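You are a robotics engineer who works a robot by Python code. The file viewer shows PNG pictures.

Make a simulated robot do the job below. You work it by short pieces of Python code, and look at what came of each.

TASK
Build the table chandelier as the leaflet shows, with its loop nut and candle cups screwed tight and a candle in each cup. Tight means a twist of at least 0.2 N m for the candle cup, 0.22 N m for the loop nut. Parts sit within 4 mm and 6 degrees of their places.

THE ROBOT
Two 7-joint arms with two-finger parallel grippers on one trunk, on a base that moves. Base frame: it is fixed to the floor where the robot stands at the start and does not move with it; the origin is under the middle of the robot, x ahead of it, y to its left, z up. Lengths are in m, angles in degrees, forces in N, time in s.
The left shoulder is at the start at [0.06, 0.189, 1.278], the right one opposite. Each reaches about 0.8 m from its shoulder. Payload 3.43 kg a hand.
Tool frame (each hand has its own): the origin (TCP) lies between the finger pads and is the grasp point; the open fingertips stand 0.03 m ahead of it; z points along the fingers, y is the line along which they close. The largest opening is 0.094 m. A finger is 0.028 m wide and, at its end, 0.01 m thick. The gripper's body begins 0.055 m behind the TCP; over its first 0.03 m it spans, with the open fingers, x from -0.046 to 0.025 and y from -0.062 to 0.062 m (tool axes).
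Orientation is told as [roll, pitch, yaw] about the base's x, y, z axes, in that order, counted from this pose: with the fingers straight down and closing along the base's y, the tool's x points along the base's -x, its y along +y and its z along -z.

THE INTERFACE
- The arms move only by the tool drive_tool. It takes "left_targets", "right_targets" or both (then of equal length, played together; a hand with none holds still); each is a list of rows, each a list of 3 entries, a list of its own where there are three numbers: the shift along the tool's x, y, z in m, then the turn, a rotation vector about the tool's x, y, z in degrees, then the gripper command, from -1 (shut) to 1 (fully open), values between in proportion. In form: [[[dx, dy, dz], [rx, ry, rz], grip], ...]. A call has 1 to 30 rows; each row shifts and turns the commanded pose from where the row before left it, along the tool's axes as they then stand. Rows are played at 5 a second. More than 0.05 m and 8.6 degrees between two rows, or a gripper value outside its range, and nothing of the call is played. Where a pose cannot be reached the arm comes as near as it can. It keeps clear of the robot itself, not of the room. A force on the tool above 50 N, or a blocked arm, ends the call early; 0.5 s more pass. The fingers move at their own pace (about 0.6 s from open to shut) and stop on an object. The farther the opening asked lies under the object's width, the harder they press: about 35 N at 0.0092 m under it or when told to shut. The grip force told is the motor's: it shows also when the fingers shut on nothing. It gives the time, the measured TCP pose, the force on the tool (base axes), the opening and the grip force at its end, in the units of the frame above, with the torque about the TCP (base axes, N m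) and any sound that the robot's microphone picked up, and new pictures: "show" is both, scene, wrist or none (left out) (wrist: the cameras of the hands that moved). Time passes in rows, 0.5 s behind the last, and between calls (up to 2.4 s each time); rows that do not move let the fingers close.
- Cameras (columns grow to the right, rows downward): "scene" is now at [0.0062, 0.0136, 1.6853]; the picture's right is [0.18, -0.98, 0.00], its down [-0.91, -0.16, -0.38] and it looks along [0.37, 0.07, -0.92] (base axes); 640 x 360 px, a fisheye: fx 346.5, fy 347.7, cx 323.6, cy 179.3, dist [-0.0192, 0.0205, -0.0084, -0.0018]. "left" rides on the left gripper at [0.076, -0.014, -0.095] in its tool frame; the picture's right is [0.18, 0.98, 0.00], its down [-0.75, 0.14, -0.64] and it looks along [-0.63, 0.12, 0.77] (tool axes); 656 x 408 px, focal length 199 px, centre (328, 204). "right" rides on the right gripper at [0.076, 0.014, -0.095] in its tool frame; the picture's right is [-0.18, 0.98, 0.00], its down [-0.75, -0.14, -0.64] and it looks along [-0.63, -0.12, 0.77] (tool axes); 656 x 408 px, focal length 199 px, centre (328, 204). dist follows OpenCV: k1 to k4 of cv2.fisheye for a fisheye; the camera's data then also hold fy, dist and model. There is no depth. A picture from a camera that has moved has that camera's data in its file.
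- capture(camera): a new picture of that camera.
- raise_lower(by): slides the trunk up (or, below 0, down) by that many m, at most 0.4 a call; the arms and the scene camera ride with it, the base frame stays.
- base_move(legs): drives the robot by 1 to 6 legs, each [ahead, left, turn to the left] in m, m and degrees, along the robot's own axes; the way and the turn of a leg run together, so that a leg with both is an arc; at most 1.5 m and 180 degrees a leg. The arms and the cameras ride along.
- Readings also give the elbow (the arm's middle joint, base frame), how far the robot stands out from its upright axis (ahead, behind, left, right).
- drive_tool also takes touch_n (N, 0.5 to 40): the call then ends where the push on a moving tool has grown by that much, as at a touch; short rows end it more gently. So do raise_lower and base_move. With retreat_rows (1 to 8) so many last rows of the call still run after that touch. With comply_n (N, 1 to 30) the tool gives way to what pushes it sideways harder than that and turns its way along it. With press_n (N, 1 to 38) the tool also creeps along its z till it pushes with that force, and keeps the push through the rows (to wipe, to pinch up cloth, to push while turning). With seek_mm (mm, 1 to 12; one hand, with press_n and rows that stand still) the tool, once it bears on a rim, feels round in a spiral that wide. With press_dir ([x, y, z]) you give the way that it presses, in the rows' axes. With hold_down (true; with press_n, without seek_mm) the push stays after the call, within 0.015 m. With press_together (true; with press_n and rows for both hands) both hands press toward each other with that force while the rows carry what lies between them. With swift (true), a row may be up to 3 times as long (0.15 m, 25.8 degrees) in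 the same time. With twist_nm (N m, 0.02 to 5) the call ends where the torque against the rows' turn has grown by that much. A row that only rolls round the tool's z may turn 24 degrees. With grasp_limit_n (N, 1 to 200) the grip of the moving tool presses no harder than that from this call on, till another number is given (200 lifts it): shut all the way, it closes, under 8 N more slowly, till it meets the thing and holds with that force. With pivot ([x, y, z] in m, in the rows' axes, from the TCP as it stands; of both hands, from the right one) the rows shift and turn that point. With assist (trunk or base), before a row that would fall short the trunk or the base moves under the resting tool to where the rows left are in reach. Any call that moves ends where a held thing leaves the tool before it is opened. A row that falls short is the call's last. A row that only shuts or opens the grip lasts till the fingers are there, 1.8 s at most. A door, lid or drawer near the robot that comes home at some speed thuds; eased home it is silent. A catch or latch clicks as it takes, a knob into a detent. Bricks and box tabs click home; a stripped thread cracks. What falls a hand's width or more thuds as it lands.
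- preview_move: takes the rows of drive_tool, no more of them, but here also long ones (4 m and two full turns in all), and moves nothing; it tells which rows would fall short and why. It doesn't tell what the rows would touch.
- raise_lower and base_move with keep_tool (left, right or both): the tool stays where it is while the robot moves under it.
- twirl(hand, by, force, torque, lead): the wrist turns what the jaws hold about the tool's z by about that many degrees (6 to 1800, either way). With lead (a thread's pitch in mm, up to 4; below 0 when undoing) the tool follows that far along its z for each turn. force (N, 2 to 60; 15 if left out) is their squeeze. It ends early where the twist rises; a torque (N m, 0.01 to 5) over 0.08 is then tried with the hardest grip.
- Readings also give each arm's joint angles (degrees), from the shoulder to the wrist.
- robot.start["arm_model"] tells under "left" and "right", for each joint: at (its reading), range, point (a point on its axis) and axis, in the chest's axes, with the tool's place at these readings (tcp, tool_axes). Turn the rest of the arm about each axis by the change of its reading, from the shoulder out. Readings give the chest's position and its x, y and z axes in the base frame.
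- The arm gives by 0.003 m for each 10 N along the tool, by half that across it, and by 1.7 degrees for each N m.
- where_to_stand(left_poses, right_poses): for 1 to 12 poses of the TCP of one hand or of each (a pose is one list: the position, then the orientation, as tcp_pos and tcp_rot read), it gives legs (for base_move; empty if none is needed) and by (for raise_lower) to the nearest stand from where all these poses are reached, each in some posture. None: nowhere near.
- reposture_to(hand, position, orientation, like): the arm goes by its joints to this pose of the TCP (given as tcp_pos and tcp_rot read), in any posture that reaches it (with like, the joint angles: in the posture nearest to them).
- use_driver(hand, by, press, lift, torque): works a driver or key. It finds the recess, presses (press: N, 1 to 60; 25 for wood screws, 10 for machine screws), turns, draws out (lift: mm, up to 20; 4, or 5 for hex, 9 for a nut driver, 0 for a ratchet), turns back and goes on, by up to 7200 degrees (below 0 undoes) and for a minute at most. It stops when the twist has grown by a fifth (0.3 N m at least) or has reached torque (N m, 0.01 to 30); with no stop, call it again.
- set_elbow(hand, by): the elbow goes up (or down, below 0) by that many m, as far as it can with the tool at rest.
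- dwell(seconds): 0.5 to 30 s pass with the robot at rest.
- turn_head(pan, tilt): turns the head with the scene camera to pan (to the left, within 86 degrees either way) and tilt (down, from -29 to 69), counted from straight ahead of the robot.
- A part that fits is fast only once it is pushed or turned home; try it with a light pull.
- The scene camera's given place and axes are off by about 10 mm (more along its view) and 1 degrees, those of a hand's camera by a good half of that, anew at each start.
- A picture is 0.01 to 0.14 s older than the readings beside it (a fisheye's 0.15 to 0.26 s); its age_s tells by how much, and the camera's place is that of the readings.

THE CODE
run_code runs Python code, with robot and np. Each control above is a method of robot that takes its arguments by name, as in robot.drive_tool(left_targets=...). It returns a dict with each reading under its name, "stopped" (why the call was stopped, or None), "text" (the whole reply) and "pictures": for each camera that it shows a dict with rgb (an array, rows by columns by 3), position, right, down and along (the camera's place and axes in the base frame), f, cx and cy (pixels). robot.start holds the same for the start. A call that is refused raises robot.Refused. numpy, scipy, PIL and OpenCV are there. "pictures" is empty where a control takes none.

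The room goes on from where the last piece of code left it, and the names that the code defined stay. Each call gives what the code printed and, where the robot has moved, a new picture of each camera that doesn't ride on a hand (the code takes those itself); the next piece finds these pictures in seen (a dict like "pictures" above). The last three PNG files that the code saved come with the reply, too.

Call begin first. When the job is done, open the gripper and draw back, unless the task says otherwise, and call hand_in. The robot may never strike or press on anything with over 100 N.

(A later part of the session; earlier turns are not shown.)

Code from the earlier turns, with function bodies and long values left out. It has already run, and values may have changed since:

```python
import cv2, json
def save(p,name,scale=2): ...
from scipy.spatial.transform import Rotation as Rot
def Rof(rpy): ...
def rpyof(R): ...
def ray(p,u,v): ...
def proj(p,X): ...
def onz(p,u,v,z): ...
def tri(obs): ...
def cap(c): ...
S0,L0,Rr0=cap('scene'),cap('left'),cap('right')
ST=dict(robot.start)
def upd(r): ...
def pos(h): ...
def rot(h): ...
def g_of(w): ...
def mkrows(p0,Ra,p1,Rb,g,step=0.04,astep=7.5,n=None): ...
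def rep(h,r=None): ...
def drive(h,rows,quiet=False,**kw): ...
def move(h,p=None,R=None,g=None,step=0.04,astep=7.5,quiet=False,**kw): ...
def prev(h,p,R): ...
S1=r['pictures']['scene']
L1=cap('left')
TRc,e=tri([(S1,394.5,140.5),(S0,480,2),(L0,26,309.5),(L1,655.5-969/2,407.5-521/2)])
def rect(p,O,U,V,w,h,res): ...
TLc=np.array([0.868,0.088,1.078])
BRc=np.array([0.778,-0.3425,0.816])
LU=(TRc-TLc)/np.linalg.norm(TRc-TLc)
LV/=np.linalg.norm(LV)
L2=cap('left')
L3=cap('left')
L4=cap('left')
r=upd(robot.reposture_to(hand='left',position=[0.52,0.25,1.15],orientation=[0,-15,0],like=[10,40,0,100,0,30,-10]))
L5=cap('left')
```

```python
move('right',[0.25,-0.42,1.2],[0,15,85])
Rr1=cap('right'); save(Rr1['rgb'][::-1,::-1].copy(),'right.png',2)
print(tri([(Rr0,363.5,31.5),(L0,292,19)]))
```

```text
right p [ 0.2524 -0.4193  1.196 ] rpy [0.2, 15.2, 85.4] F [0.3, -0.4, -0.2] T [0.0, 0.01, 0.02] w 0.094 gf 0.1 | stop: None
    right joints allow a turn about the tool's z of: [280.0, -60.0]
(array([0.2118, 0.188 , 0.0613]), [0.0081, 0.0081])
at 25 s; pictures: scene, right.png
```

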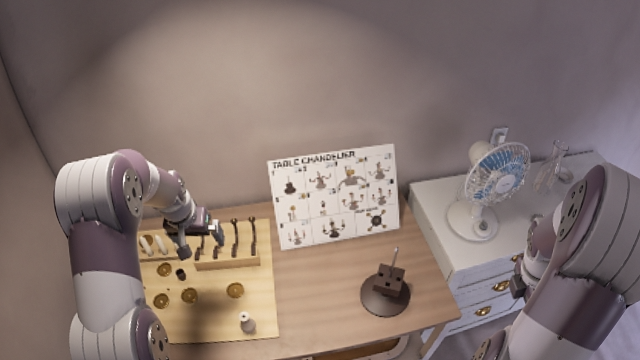

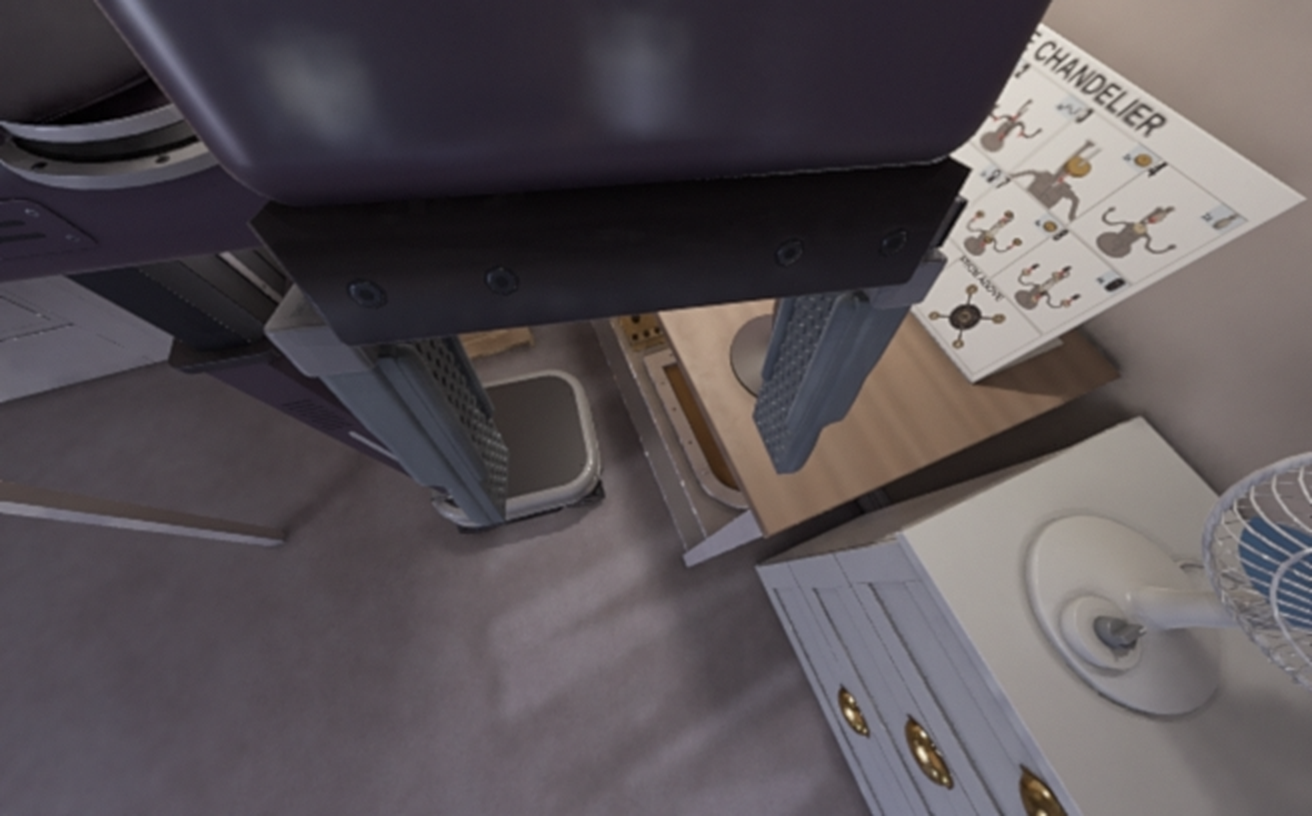

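```python
def fl(u,v,s=2): return (655.5-u/s, 407.5-v/s)
print('frame bottom right',tri([(Rr1,*fl(686,561)),(Rr0,257.5,105.5)]))
print('table FR',tri([(Rr1,*fl(765,537)),(Rr0,159,186),(S1,461.5,315)]))
print('base front foot',tri([(Rr1,*fl(604,492)),(Rr0,286,51)]))
print('table FL',onz(L0,481,88,0.81), 'edge',onz(L0,0,52,0.81),onz(L0,240,70,0.81))
print('rail',onz(Rr0,470,24,0.05),onz(Rr0,360,66,0.05),onz(Rr0,257.5,105.5,0.05))
print(onz(Rr0,470,24,0.3),onz(Rr0,360,66,0.3),onz(Rr0,257.5,105.5,0.3))
print('wall left',onz(L0,455,5,0.0),onz(L0,430,70,0.0))
print(robot.where_to_stand(left_poses=[[0.78,0.59,0.84,0,0,0]])['text'])
print(robot.where_to_stand(left_poses=[[0.66,0.35,0.9,0,0,0],[0.66,-0.235,1.0,0,0,0]])['text'])
```

```text
frame bottom right (array([ 0.4204, -0.4244, -0.0107]), [0.0103, 0.0103])
table FR (array([ 0.4122, -0.4513,  0.8068]), [0.0096, 0.0059, 0.0052])
base front foot (array([ 0.2163, -0.1707,  0.0705]), [0.006, 0.006])
table FL [0.2587 0.7034 0.81  ] edge [ 0.3765 -0.2657  0.81  ] [0.3206 0.195  0.81  ]
rail [0.2808 0.6495 0.05  ] [0.3445 0.1627 0.05  ] [ 0.42   -0.4015  0.05  ]
[0.2658 0.5179 0.3   ] [0.316  0.1345 0.3   ] [ 0.3755 -0.3098  0.3   ]
wall left [0.0158 0.9203 0.    ] [0.269  0.9337 0.    ]
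legs: None
by: None
legs: [[0.075, 0.15, 0.0], [0.0, 0.0, -90.0]]
by: -0.1
at 25 s; pictures: scene
```

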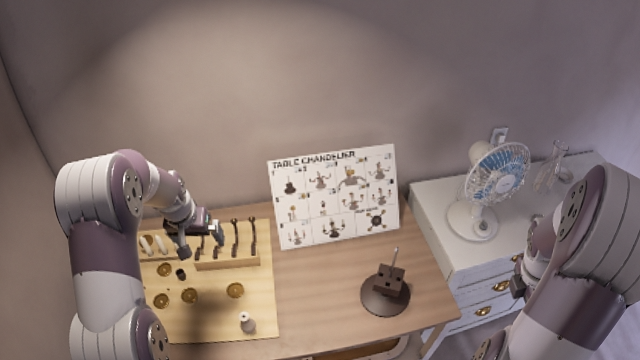

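```python
move('right',[0.22,-0.25,1.2],[0,0,0])
r=upd(robot.turn_head(pan=86,tilt=45)); Sa=r['pictures']['scene']
r=upd(robot.turn_head(pan=-86,tilt=45)); Sb=r['pictures']['scene']
save(Sa,'a.png',2);save(Sb,'b.png',2)
r=upd(robot.turn_head(pan=10,tilt=55)); S2=r['pictures']['scene']
```

```text
right p [ 0.2193 -0.2497  1.2012] rpy [0.1, -0.3, -0.1] F [-0.3, -0.8, 0.5] T [0.0, -0.01, -0.03] w 0.094 gf 0.1 | stop: None
    right joints allow a turn about the tool's z of: [190.0, -150.0]
at 35 s; pictures: scene, a.png, b.png
```

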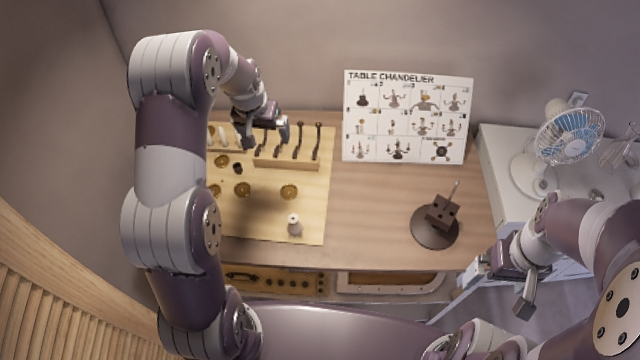

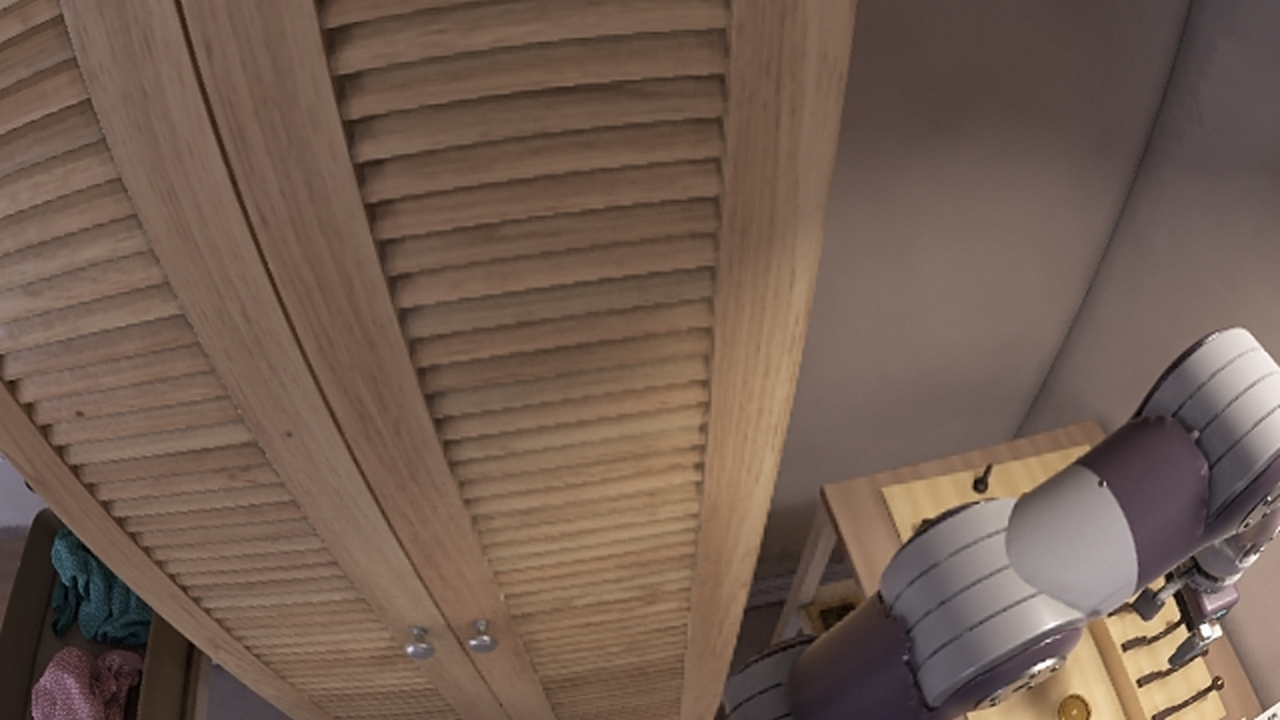

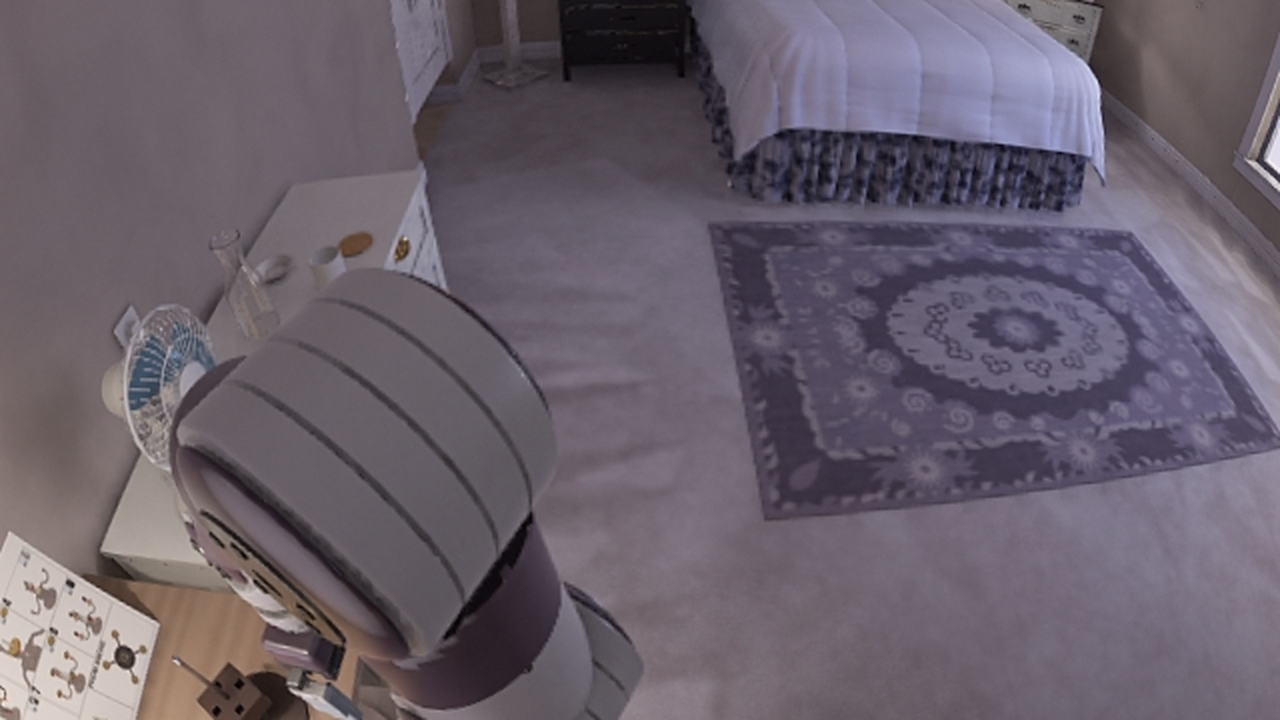

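```python
print('bottom',onz(Rr1,*fl(532,343),0.0),onz(Rr1,*fl(470,357),0.0))
for uv in [(855,2),(815,330),(750,640)]:
    o,d=ray(Sa,uv[0]/2,uv[1]/2); print(o,d, [ (o+d*(y-o[1])/d[1]) for y in (0.4,0.5,0.6)])
for uv in [(0,132),(40,165),(100,210)]:
    o,d=ray(S0,*uv); print(o,d, [ (o+d*(y-o[1])/d[1]) for y in (0.4,0.5,0.6)])
for uv in [(418,643),(481,636)]:
    o,d=ray(Sa,uv[0]/2,uv[1]/2); print('knob',[ (o+d*(y-o[1])/d[1]) for y in (0.3,0.4,0.5,0.6)])
```

```text
bottom [0.061  0.4785 0.    ] [-0.1706  0.4683  0.    ]
[-0.0517  0.0969  1.7212] [ 0.3481  0.9059 -0.2413] [array([0.0648, 0.4   , 1.6405]), array([0.1032, 0.5   , 1.6138]), array([0.1416, 0.6   , 1.5872])]
[-0.0517  0.0969  1.7212] [ 0.2891  0.6966 -0.6566] [array([0.0741, 0.4   , 1.4355]), array([0.1156, 0.5   , 1.3412]), array([0.1571, 0.6   , 1.247 ])]
[-0.0517  0.0969  1.7212] [ 0.1687  0.3537 -0.92  ] [array([0.0928, 0.4   , 0.9329]), array([0.1405, 0.5   , 0.6728]), array([0.1882, 0.6   , 0.4127])]
[0.0062 0.0136 1.6853] [ 0.1816  0.8509 -0.4929] [array([0.0886, 0.4   , 1.4615]), array([0.11  , 0.5   , 1.4036]), array([0.1313, 0.6   , 1.3456])]
[0.0062 0.0136 1.6853] [ 0.1578  0.7733 -0.6141] [array([0.0851, 0.4   , 1.3784]), array([0.1055, 0.5   , 1.299 ]), array([0.1259, 0.6   , 1.2196])]
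[0.0062 0.0136 1.6853] [ 0.1152  0.6331 -0.7655] [array([0.0765, 0.4   , 1.2181]), array([0.0947, 0.5   , 1.0972]), array([0.1129, 0.6   , 0.9763])]
knob [array([-0.219 ,  0.3   ,  1.2151]), array([-0.3013,  0.4   ,  0.966 ]), array([-0.3837,  0.5   ,  0.7168]), array([-0.4661,  0.6   ,  0.4676])]
knob [array([-0.1638,  0.3   ,  1.2316]), array([-0.219 ,  0.4   ,  0.9905]), array([-0.2742,  0.5   ,  0.7494]), array([-0.3294,  0.6   ,  0.5083])]
at 35 s; pictures: none, as the robot has not moved
```

```python
r=upd(robot.base_move(legs=[[0,0,7.5],[0.09,0.04,0]])); print(r['text'])
S3=r['pictures']['scene']
L6=cap('left'); save(L6['rgb'][::-1,::-1].copy(),'left.png',2)
```

```text
clock: 37.5
left_tcp_pos: [0.5659, 0.3689, 1.1494]
left_tcp_rot: [0.0, -14.9, 7.5]
left_contact_force: [-0.2, 1.0, -0.2]
left_ft_torque: [0.03, 0.0, -0.03]
left_grip_width: 0.0938
left_finger_force: 0.1
left_joint angles: [8.8, 26.0, 14.5, 96.1, 4.8, 28.6, -12.9]
left_elbow: [0.3049, 0.3032, 1.5212]
right_tcp_pos: [0.3333, -0.1661, 1.1986]
right_tcp_rot: [0.0, -0.2, 7.6]
right_contact_force: [-0.1, 0.7, 0.5]
right_ft_torque: [-0.01, -0.02, -0.01]
right_grip_width: 0.094
right_finger_force: 0.0
right_joint angles: [21.4, -19.0, 13.8, 145.5, 0.4, 39.5, -21.7]
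right_elbow: [0.1364, -0.1202, 1.5913]
trunk travel left (down, up): [-0.853, 0.137]
robot x, y, heading: [0.0823, 0.0519, 7.9]
stands out: [0.549, 0.244, 0.314, 0.311]
chest position: [0.0846, 0.0517, 1.2809]
chest axes: [[0.991, 0.1337, -0.0016], [-0.1337, 0.991, -0.0004], [0.0016, 0.0006, 1.0]]
head pan, tilt: [9.9, 55.1]
at 37 s; pictures: scene, left.png
```

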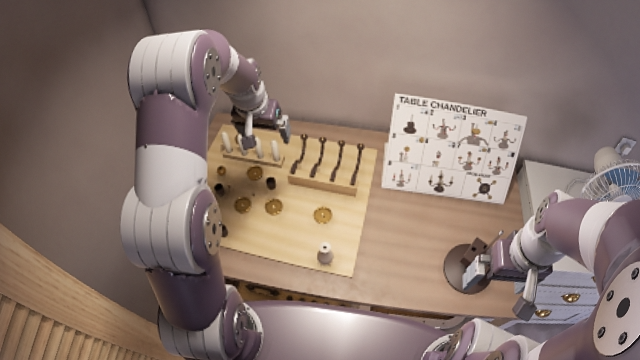

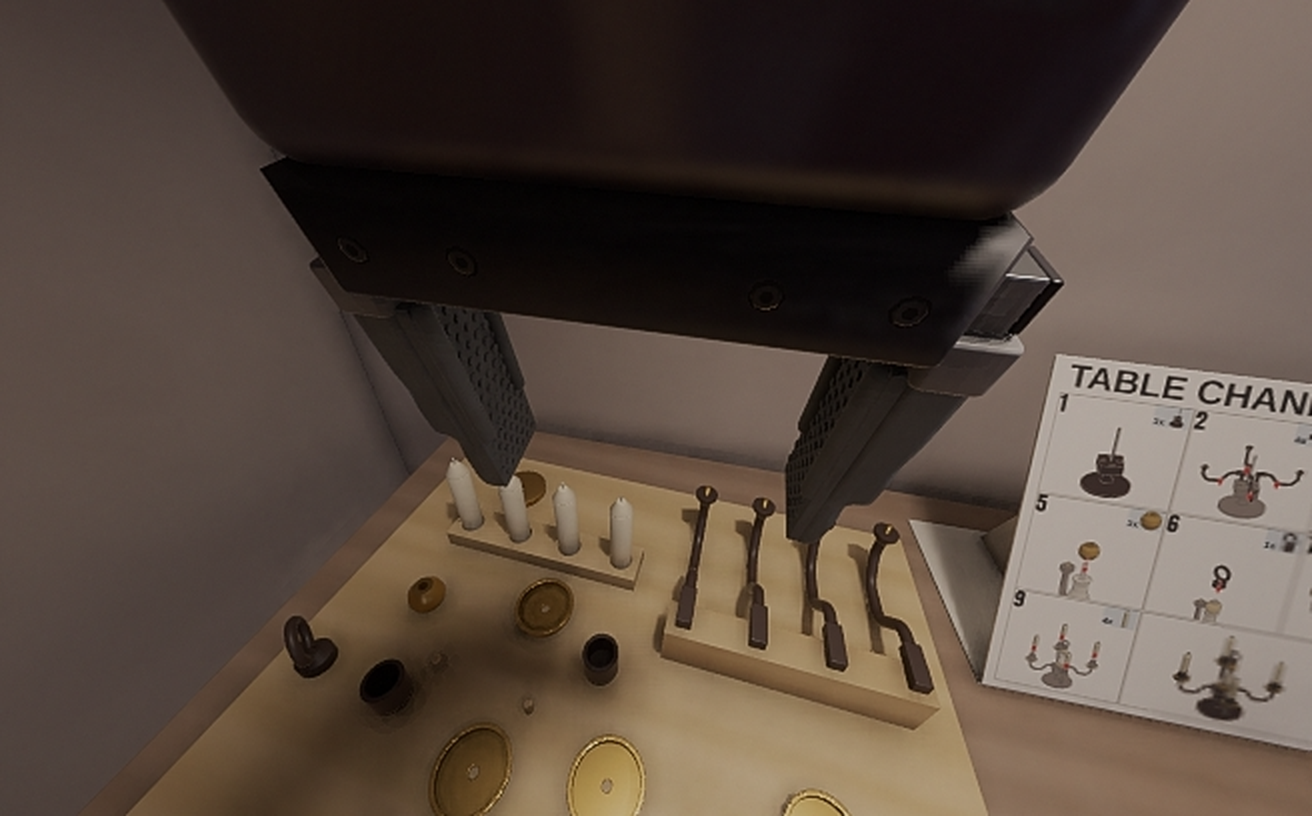

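```python
move('right',[0.28,-0.36,1.25],[0,0,7.5])
r=upd(robot.raise_lower(by=-0.06))
V={}
def snap(name,h='left'):
    r0=upd(robot.dwell(seconds=0.5))
    p=dict(cap(h)); p['tcp']=pos(h); p['R']=rot(h); p['hand']=h; p['q']=ST[h+'_joint angles']; V[name]=p; return p
def show(name,fn=None,s=2):
    save(V[name]['rgb'][::-1,::-1].copy(),(fn or name)+'.png',s)
move('left',[0.62,0.27,1.03],[0,-5,7.5]); snap('a1'); show('a1')
move('left',[0.58,0.30,1.03],[0,0,-60]); snap('a2'); show('a2')
move('left',[0.58,0.30,1.03],[0,0,70]); snap('a3'); show('a3')
print(ST['left_joint angles'])
```

```text
right p [ 0.2803 -0.3626  1.2503] rpy [0.1, -0.2, 7.6] F [-0.5, -0.8, 0.3] T [0.03, -0.01, 0.0] w 0.094 gf 0.1 | stop: None
    right joints allow a turn about the tool's z of: [240.0, -100.0]
left p [0.6208 0.2682 1.0278] rpy [0.2, -4.8, 7.5] F [0.8, 0.1, 0.0] T [-0.03, 0.02, 0.01] w 0.0938 gf 0.1 | stop: None
    left joints allow a turn about the tool's z of: [170.0, -160.0]
left p [0.5821 0.3001 1.0311] rpy [-0.1, 0.0, -59.7] F [0.9, -0.1, -0.6] T [-0.02, -0.01, 0.01] w 0.0938 gf 0.1 | stop: None
    left joints allow a turn about the tool's z of: [100.0, -240.0]
left p [0.577  0.3    1.0307] rpy [-0.1, -0.2, 69.9] F [0.5, 0.6, -1.1] T [0.0, 0.0, 0.01] w 0.0938 gf 0.1 | stop: None
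    left joints allow a turn about the tool's z of: [230.0, -110.0]
[-0.9, 39.1, 16.6, 80.8, -0.2, 43.3, 63.0]
at 50 s; pictures: scene, a1.png, a2.png, a3.png
```

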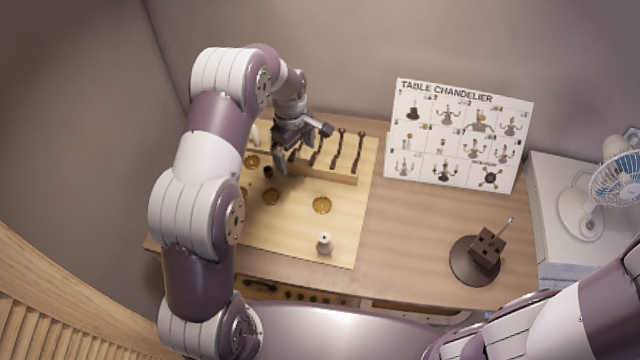

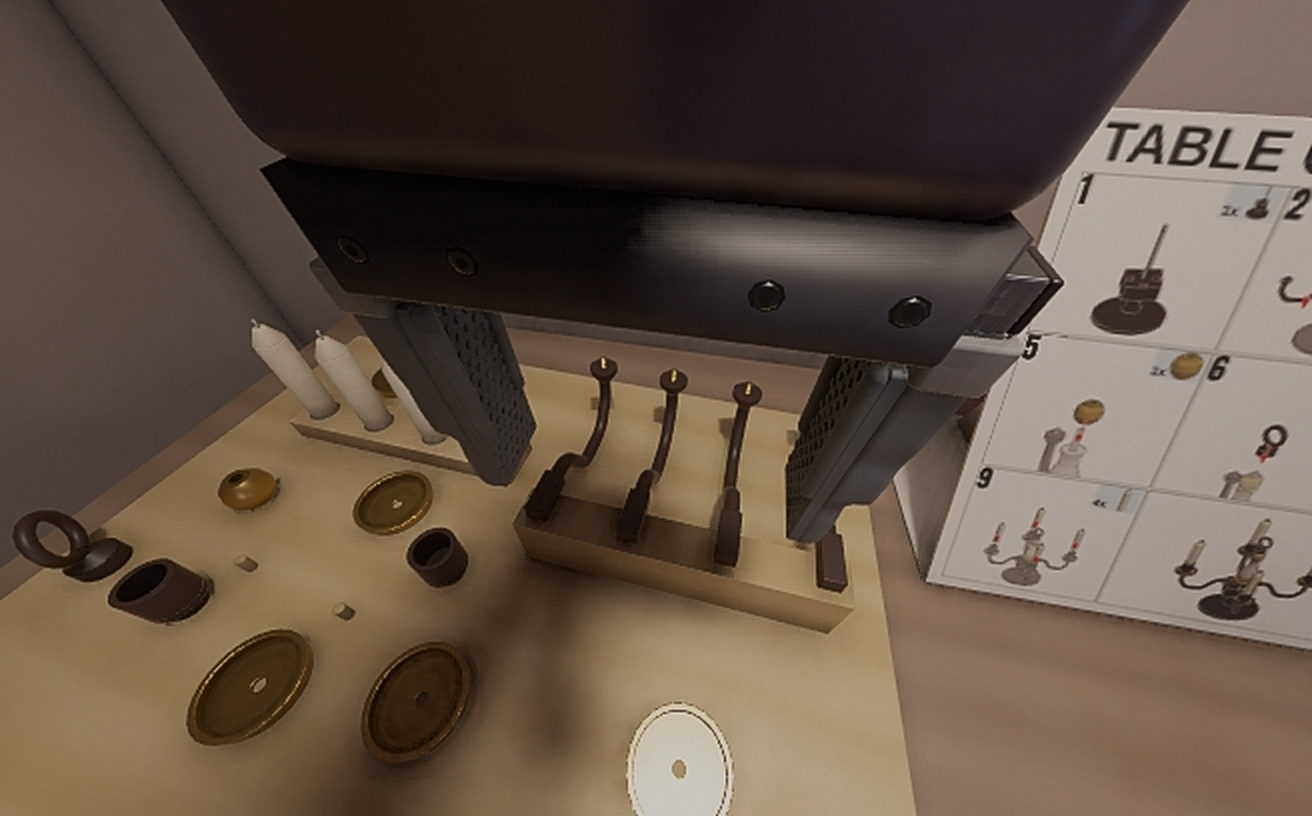

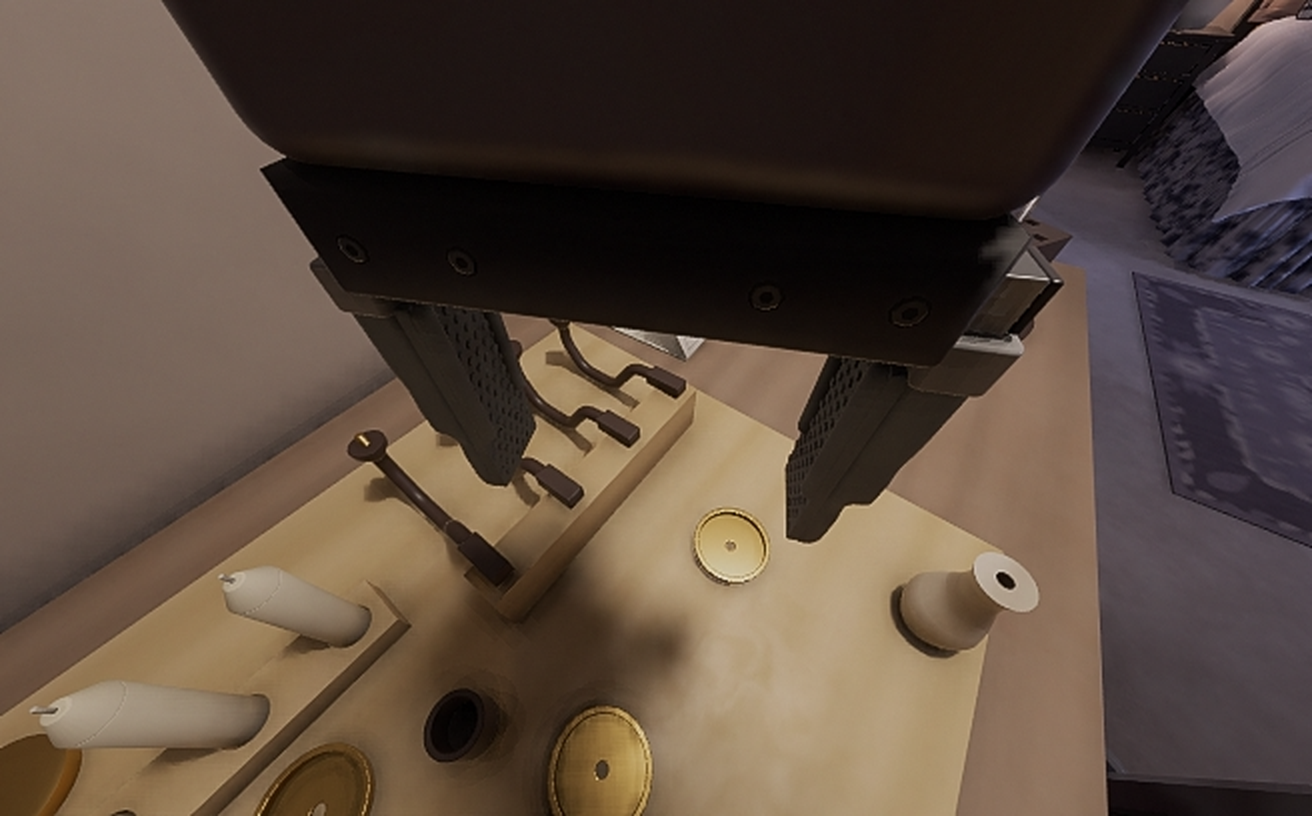

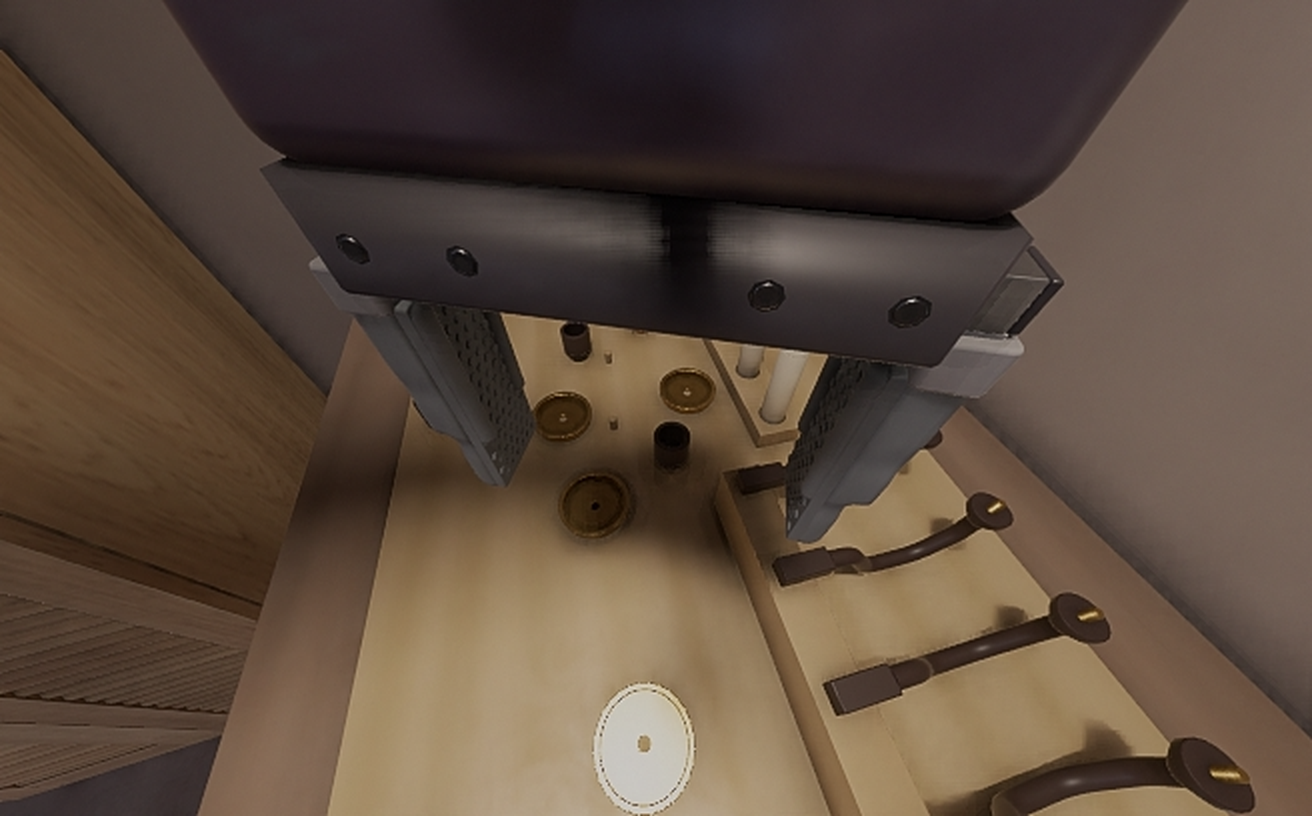

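```python
move('left',[0.56,0.30,1.03],[0,0,150]); snap('a4'); show('a4')
move('left',[0.52,0.30,1.03],[0,0,60])
move('left',[0.50,0.33,1.02],[0,20,7.5]); snap('a5'); show('a5')
move('left',[0.52,0.36,1.02],[0,0,-60])
move('left',[0.52,0.36,1.02],[0,0,-130]); snap('a6'); show('a6')
print(ST['left_joint angles'])
```

```text
left p [0.5619 0.2998 1.0304] rpy [0.1, -0.2, 149.9] F [-0.6, 0.3, -0.4] T [-0.01, 0.01, -0.02] w 0.0938 gf 0.0 | stop: None
    left joints allow a turn about the tool's z of: [310.0, -30.0]
left p [0.521  0.2988 1.0296] rpy [-0.4, -0.3, 60.3] F [-0.1, -0.2, 0.0] T [-0.07, -0.01, 0.0] w 0.0938 gf 0.1 | stop: None
    left joints allow a turn about the tool's z of: [220.0, -120.0]
left p [0.5004 0.3261 1.0214] rpy [1.2, 17.0, 14.2] F [-0.3, -1.0, -0.4] T [0.0, -0.03, -0.03] w 0.0938 gf 0.1 | stop: None
    left hand out of reach, approached as far as the arm can: row 8 (row 8: joint 3, 6 at its end (1 is at the shoulder); short by 0.004 m and 7.0 degrees) / left joints allow a turn about the tool's z of: [170.0, -170.0]
left p [0.5198 0.3605 1.0208] rpy [0.0, -0.1, -60.1] F [0.2, -0.2, -0.3] T [-0.01, -0.01, -0.02] w 0.0938 gf 0.0 | stop: None
    left joints allow a turn about the tool's z of: [90.0, -240.0]
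left p [0.5188 0.3595 1.0188] rpy [-0.3, 0.0, -129.8] F [-0.2, -1.0, -0.2] T [-0.01, 0.0, 0.01] w 0.0938 gf 0.0 | stop: None
    left joints allow a turn about the tool's z of: [20.0, -310.0]
[8.0, 34.2, 17.4, 93.6, -0.2, 35.0, -145.3]
at 65 s; pictures: scene, a4.png, a5.png, a6.png
```

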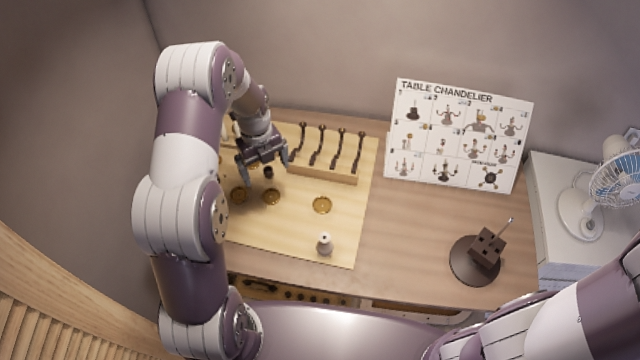

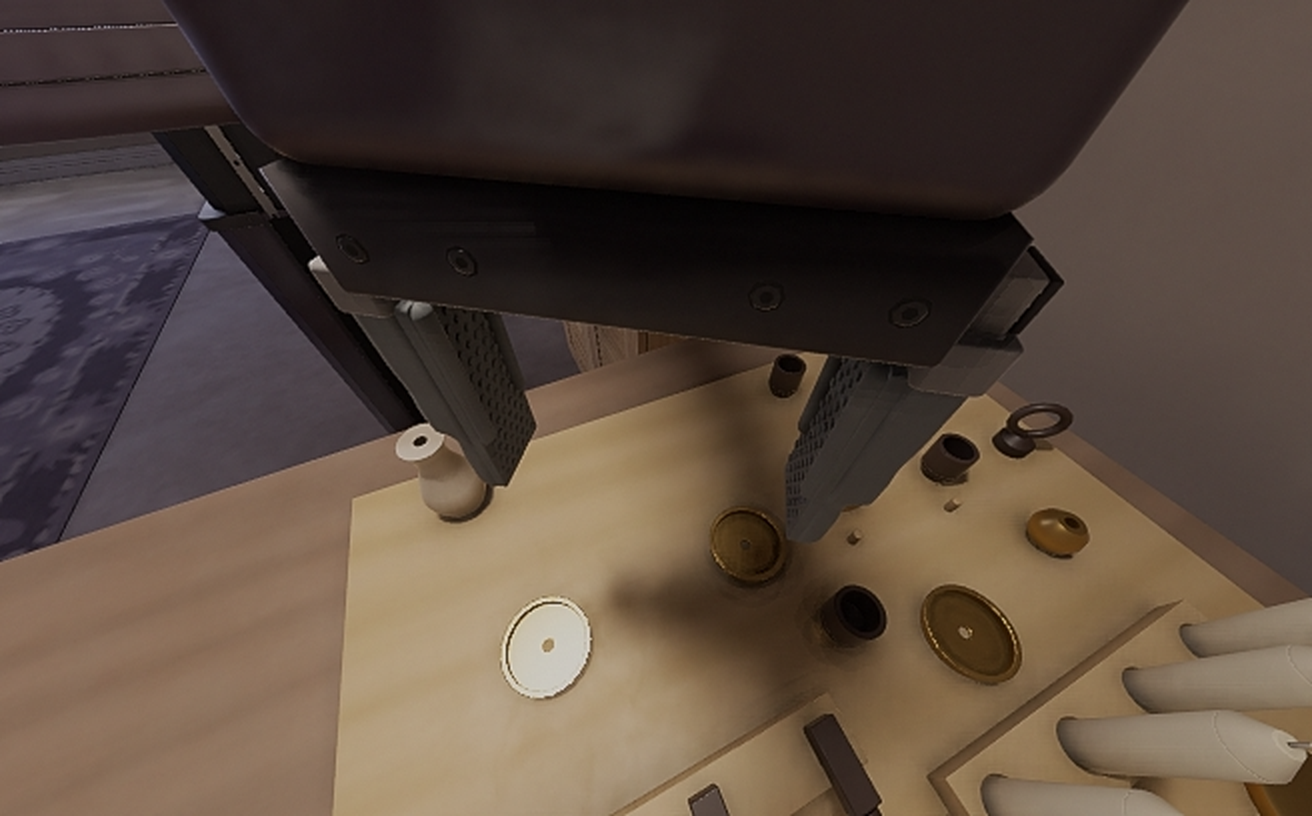

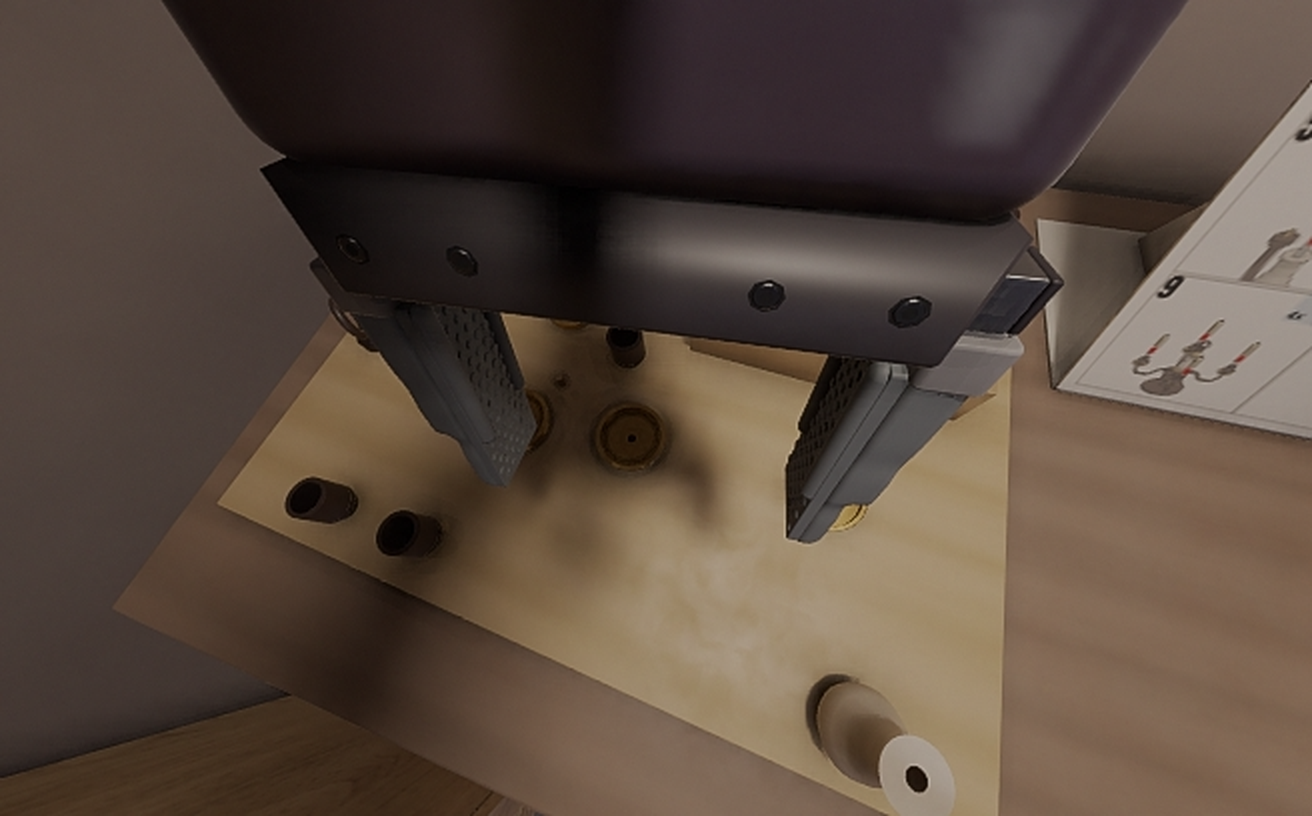

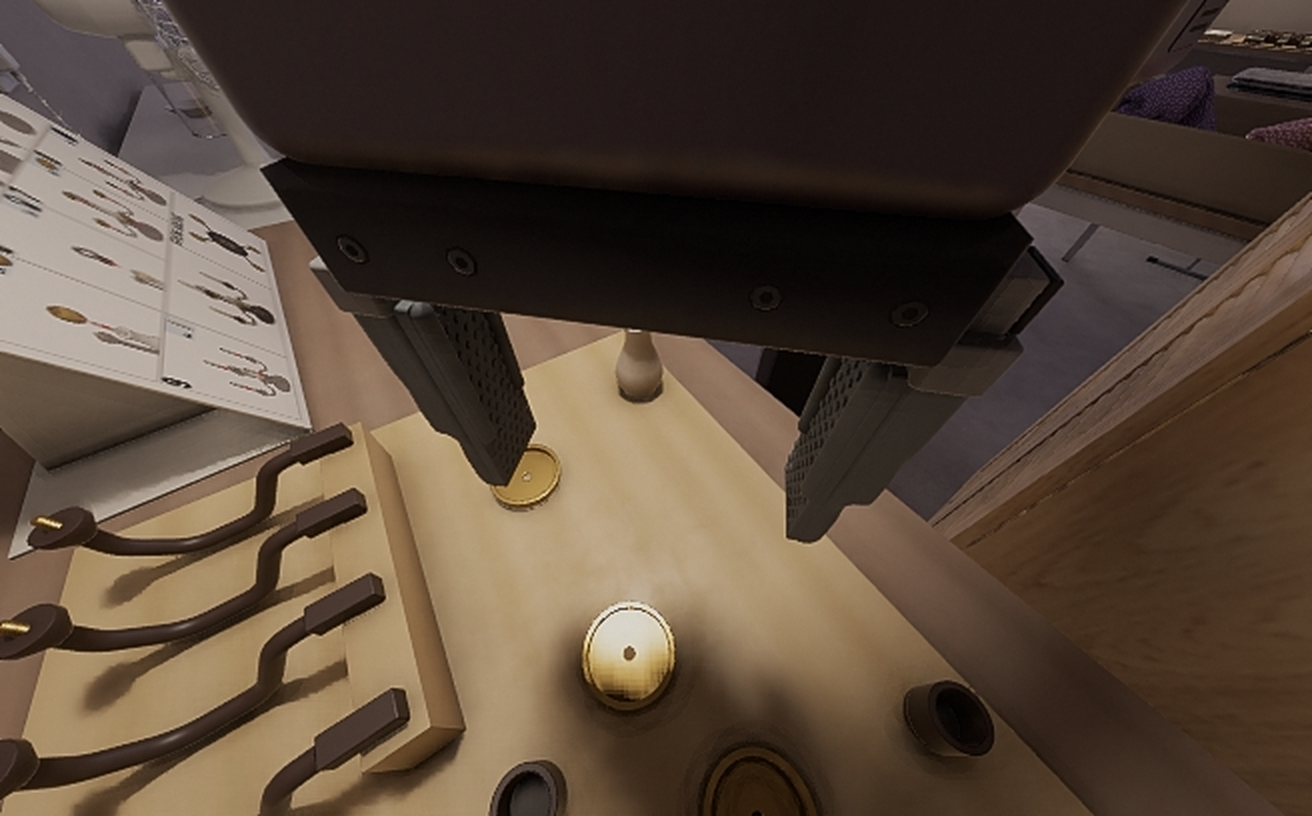

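```python
from scipy.optimize import least_squares
def camR(p): return np.stack([p['right'],p['down'],p['along']],1)
for k,p in V.items():
    print(k,p['R'].T@(p['position']-p['tcp']),Rot.from_matrix(p['R'].T@camR(p)).as_euler('xyz',degrees=True))
V['L5']=dict(L5,hand='left');V['L6']=dict(L6,hand='left');V['L1']=dict(L1,hand='left');V['L2']=dict(L2,hand='left')
CAL={'left':np.zeros(7),'right':np.zeros(7)}
def C(name,cal=None):
    "calibrated camera for the flipped picture; continuous pixel coords"
    p=V[name] if isinstance(name,str) else name
    cal=CAL[p['hand']] if cal is None else cal
    Rc=camR(p); U,_,Vt=np.linalg.svd(Rc); Rc=U@Vt
    o=p['position']+Rc@cal[:3]; Rc=Rc@Rot.from_rotvec(cal[3:6]).as_matrix()
    return dict(position=o,right=-Rc[:,0],down=-Rc[:,1],along=Rc[:,2],f=p['f']*(1+cal[6]),cx=328.,cy=204.,rgb=p['rgb'][::-1,::-1])
OBS={'P1':dict(a1=(679,769),a2=(730,546),a3=(644,743),a4=(548,645),a6=(526,477),L5=(665,698)),
'P2':dict(a1=(422,699),a2=(601,769),a3=(595,506),a4=(745,545),a5=(631,438),a6=(629,653),L5=(488,682),L6=(606,786)),
'P3':dict(a1=(259,685),a3=(563,418),L5=(365,688),L6=(473,772)),
'P4':dict(a1=(396,505),a3=(686,392),a4=(965,632),L5=(441,555),L6=(545,608)),
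'vase':dict(a2=(1005,580),a4=(420,441),a5=(916,778)),
'leafBL':dict(a1=(927,581),a5=(1057,388),a6=(311,429),L6=(982,684),L5=(814,571)),
'peg1':dict(a1=(341,610),a3=(613,422),a4=(855,537)),
}
def T(ob,s=2): return tri([(C(k),u/s,v/s) for k,(u,v) in ob.items()])
def bundle(OBS,h='left',fitf=False,verbose=True):
    names=list(OBS); X0=np.array([T(OBS[n])[0] for n in names])
    def res(x):
        cal=x[:7].copy()
        if not fitf: cal[6]=0
        X=x[7:].reshape(-1,3); cs={}; out=[]
        for n,Xi in zip(names,X):
            for k,uv in OBS[n].items():
                if k not in cs: cs[k]=C(k,cal if V[k]['hand']==h else None)
                out+=list(proj(cs[k],Xi)-np.array(uv)/2)
        return np.r_[out,x[:3]/0.02,x[3:6]/0.03,x[6]/0.02]
    s=least_squares(res,np.r_[CAL[h],X0.ravel()],loss='soft_l1',f_scale=0.7,x_scale=0.001)
    r=res(s.x)[:-7].reshape(-1,2); i=0
    for n,Xi in zip(names,s.x[7:].reshape(-1,3)):
        m=len(OBS[n])
        if verbose: print(n,Xi,{k:tuple(np.round(e,1).tolist()) for k,e in zip(OBS[n],r[i:i+m])})
        i+=m
    cov=np.linalg.inv(s.jac.T@s.jac)*np.mean(r**2)
    print('cal',s.x[:3],np.degrees(s.x[3:6]),s.x[6],'rms',np.sqrt(np.mean(r**2)),'sd',np.sqrt(np.diag(cov))[:7])
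    return s.x[:7]
cal=bundle(OBS)
```

```text
a1 [ 0.0763 -0.0141 -0.0946] [-39.8472   0.0807  79.4048]
a2 [ 0.0769 -0.0165 -0.0948] [-39.8895   0.0606  79.3919]
a3 [ 0.0758 -0.0139 -0.093 ] [-40.0082   0.0799  79.4055]
a4 [ 0.075  -0.0136 -0.0963] [-39.761   -0.1361  79.3175]
a5 [ 0.0769 -0.016  -0.094 ] [-40.0253  -0.0165  79.4056]
a6 [ 0.0762 -0.0156 -0.0956] [-40.0888  -0.1413  79.4827]
P1 [0.5629 0.2306 0.8318] {'a1': (-0.2, -0.2), 'a2': (-0.0, 0.1), 'a3': (0.0, -0.1), 'a4': (0.2, 0.1), 'a6': (-0.8, -0.5), 'L5': (0.2, 1.6)}
P2 [0.5435 0.3792 0.8305] {'a1': (-0.0, 0.0), 'a2': (-0.1, 0.7), 'a3': (0.1, -0.2), 'a4': (0.1, 0.2), 'a5': (0.0, 0.4), 'a6': (-1.8, -0.7), 'L5': (0.1, 1.4), 'L6': (-0.1, -0.9)}
P3 [0.5182 0.4732 0.8309] {'a1': (-0.1, -0.1), 'a3': (-0.2, -0.1), 'L5': (0.4, 1.6), 'L6': (0.0, -0.6)}
P4 [0.6401 0.4886 0.8316] {'a1': (0.0, -0.6), 'a3': (0.5, -0.5), 'a4': (-0.2, -0.1), 'L5': (0.3, 2.1), 'L6': (-0.2, 0.0)}
vase [0.4378 0.1816 0.9096] {'a2': (0.0, -0.1), 'a4': (0.3, 0.1), 'a5': (0.1, 0.1)}
leafBL [0.7186 0.0884 0.825 ] {'a1': (0.1, -0.0), 'a5': (0.3, 0.1), 'a6': (-0.0, -0.2), 'L6': (-1.0, -0.4), 'L5': (-0.0, 1.9)}
peg1 [0.5647 0.4582 0.8359] {'a1': (0.5, 0.3), 'a3': (0.0, -0.5), 'a4': (0.2, -0.3)}
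cal [-0.004   0.0028  0.0049] [-0.2181  0.5403 -0.866 ] -6.05166965414637e-22 rms 0.6101560828266319 sd [0.0008 0.0014 0.0015 0.0039 0.0026 0.0023 0.0122]
at 65 s; pictures: none, as the robot has not moved
```

```python
MOUNT={'left':(np.array([0.076,-0.014,-0.095]),None),'right':(np.array([0.076,0.014,-0.095]),None)}
Rm=Rot.from_matrix([V[k]['R'].T@camR(V[k]) for k in ['a1','a2','a3','a4','a5','a6']]).mean().as_matrix(); print(Rm)
MOUNT['left']=(MOUNT['left'][0],Rm)
WT=[0.0]
def C(name,cal=None):
    p=V[name] if isinstance(name,str) else name
    cal=CAL[p['hand']] if cal is None else cal
    Rc=camR(p); U,_,Vt=np.linalg.svd(Rc); Rc=U@Vt; o=np.array(p['position'],float)
    if WT[0] and 'tcp' in p and MOUNT[p['hand']][1] is not None:
        t,Rm=MOUNT[p['hand']]
        o=o+WT[0]*(p['tcp']+p['R']@t-o)
        Rc=Rc@Rot.from_rotvec(WT[0]*Rot.from_matrix(Rc.T@p['R']@Rm).as_rotvec()).as_matrix()
    o=o+Rc@cal[:3]; Rc=Rc@Rot.from_rotvec(cal[3:6]).as_matrix()
    return dict(position=o,right=-Rc[:,0],down=-Rc[:,1],along=Rc[:,2],f=p['f']*(1+cal[6]),cx=328.,cy=204.,rgb=p['rgb'][::-1,::-1])
O2={n:{k:v for k,v in o.items() if k[0]=='a'} for n,o in OBS.items()}
for w in (0,0.5,1):
    WT[0]=w; bundle(O2,verbose=False)
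WT[0]=0
for i in range(4):
    r=upd(robot.dwell(seconds=0.5)); p=cap('left'); print(pos('left'),ST['left_tcp_rot'],p['position'],p['along'],ST['left_joint angles'])
```

```text
[[ 0.1839 -0.7536 -0.631 ]
 [ 0.9829  0.1412  0.1179]
 [ 0.0002 -0.6419  0.7668]]
cal [-0.0035 -0.0015  0.0077] [-0.2867  0.5291 -1.1001] 1.1191498862998725e-21 rms 0.2332964656470449 sd [0.0003 0.001  0.0008 0.002  0.0011 0.0013 0.0047]
cal [-0.0037 -0.0003  0.0061] [-0.2893  0.3613 -0.8485] -5.247266017399624e-23 rms 0.27701429597716565 sd [0.0004 0.0012 0.001  0.0024 0.0013 0.0015 0.0055]
cal [-0.004   0.0008  0.0048] [-0.272   0.2016 -0.6138] -1.2017061925975037e-21 rms 0.3615743424273277 sd [0.0005 0.0017 0.0013 0.0032 0.0017 0.0021 0.0072]
[0.5188 0.3595 1.0189] [-0.2, 0.0, -129.7] [0.5557 0.4279 1.1146] [-0.3174 -0.5597 -0.7654] [8.0, 34.2, 17.4, 93.6, -0.2, 35.0, -145.3]
[0.5188 0.3595 1.0189] [-0.2, 0.0, -129.7] [0.5557 0.4279 1.1146] [-0.3175 -0.5598 -0.7654] [8.0, 34.2, 17.4, 93.6, -0.2, 35.0, -145.3]
[0.5188 0.3595 1.0189] [-0.2, 0.0, -129.7] [0.5557 0.4279 1.1146] [-0.3174 -0.5598 -0.7654] [8.0, 34.2, 17.4, 93.6, -0.2, 35.0, -145.3]
[0.5188 0.3595 1.0189] [-0.2, 0.0, -129.7] [0.5557 0.4279 1.1146] [-0.3174 -0.5598 -0.7654] [8.0, 34.2, 17.4, 93.6, -0.2, 35.0, -145.3]
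at 67 s; pictures: scene
```

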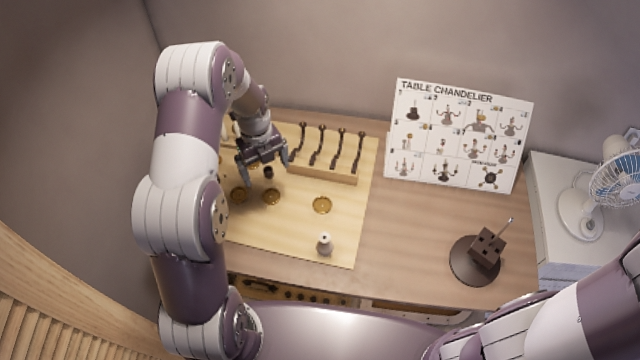

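```python
move('left',[0.52,0.33,1.03],[0,0,-60]); move('left',[0.52,0.30,1.03],[0,0,0])
def campose(h,p=None):
    p=cap(h) if p is None else p
    t,Rm=MOUNT[h]; Rc=camR(p); U,_,Vt=np.linalg.svd(Rc); R=U@Vt@Rm.T
    return p['position']-R@t,R
for i in range(8):
    r=drive('left',[[[0,0.005,0],[0,0,0],1]],quiet=True)
    a,R=campose('left'); r2=upd(robot.dwell(seconds=0.5)); b,Rb=campose('left')
    print(r['left_tcp_pos'],r['left_tcp_rot'],'|',a,rpyof(R).round(2),'|',pos('left'),b)
```

```text
left p [0.5202 0.3303 1.0298] rpy [0.0, 0.0, -60.3] F [-0.1, 0.6, -0.6] T [0.01, -0.01, -0.02] w 0.0938 gf 0.1 | stop: None
    left joints allow a turn about the tool's z of: [100.0, -240.0]
left p [0.5201 0.2994 1.0302] rpy [0.0, -0.3, 0.3] F [0.1, 0.0, -0.2] T [0.0, 0.01, -0.02] w 0.0938 gf 0.1 | stop: None
    left joints allow a turn about the tool's z of: [160.0, -180.0]
[0.5205, 0.303, 1.0296] [0.0, -0.3, 0.3] | [0.5188 0.3027 1.0291] [-0.08 -0.24  0.22] | [0.5205 0.3027 1.0296] [0.5188 0.3024 1.0291]
[0.5205, 0.3088, 1.0294] [0.0, -0.3, 0.2] | [0.5205 0.3076 1.0292] [-0.01 -0.29  0.25] | [0.5205 0.3087 1.0296] [0.5205 0.3075 1.0293]
[0.5202, 0.3154, 1.03] [0.0, -0.3, 0.2] | [0.519  0.3145 1.0298] [-0.02 -0.26  0.27] | [0.5204 0.3152 1.0303] [0.5192 0.3143 1.0301]
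[0.5203, 0.3195, 1.0306] [0.0, -0.3, 0.2] | [0.5194 0.32   1.0317] [ 0.1  -0.32  0.24] | [0.5204 0.3194 1.0306] [0.5195 0.3197 1.0317]
[0.5204, 0.3245, 1.03] [0.0, -0.3, 0.2] | [0.519  0.3228 1.0301] [ 0.02 -0.29  0.18] | [0.5204 0.3242 1.0301] [0.519  0.3225 1.0302]
[0.5207, 0.3298, 1.0301] [0.0, -0.3, 0.2] | [0.5193 0.3277 1.0291] [ 0.02 -0.29  0.25] | [0.5204 0.3302 1.0304] [0.519  0.3281 1.0293]
[0.5204, 0.3346, 1.0311] [0.0, -0.3, 0.2] | [0.52   0.3346 1.0316] [ 0.02 -0.26  0.27] | [0.5202 0.3344 1.031 ] [0.5197 0.3344 1.0314]
[0.5206, 0.3394, 1.0303] [0.0, -0.3, 0.2] | [0.5196 0.3393 1.0291] [ 0.04 -0.3   0.22] | [0.5205 0.3391 1.0302] [0.5195 0.3389 1.029 ]
at 80 s; pictures: scene
```

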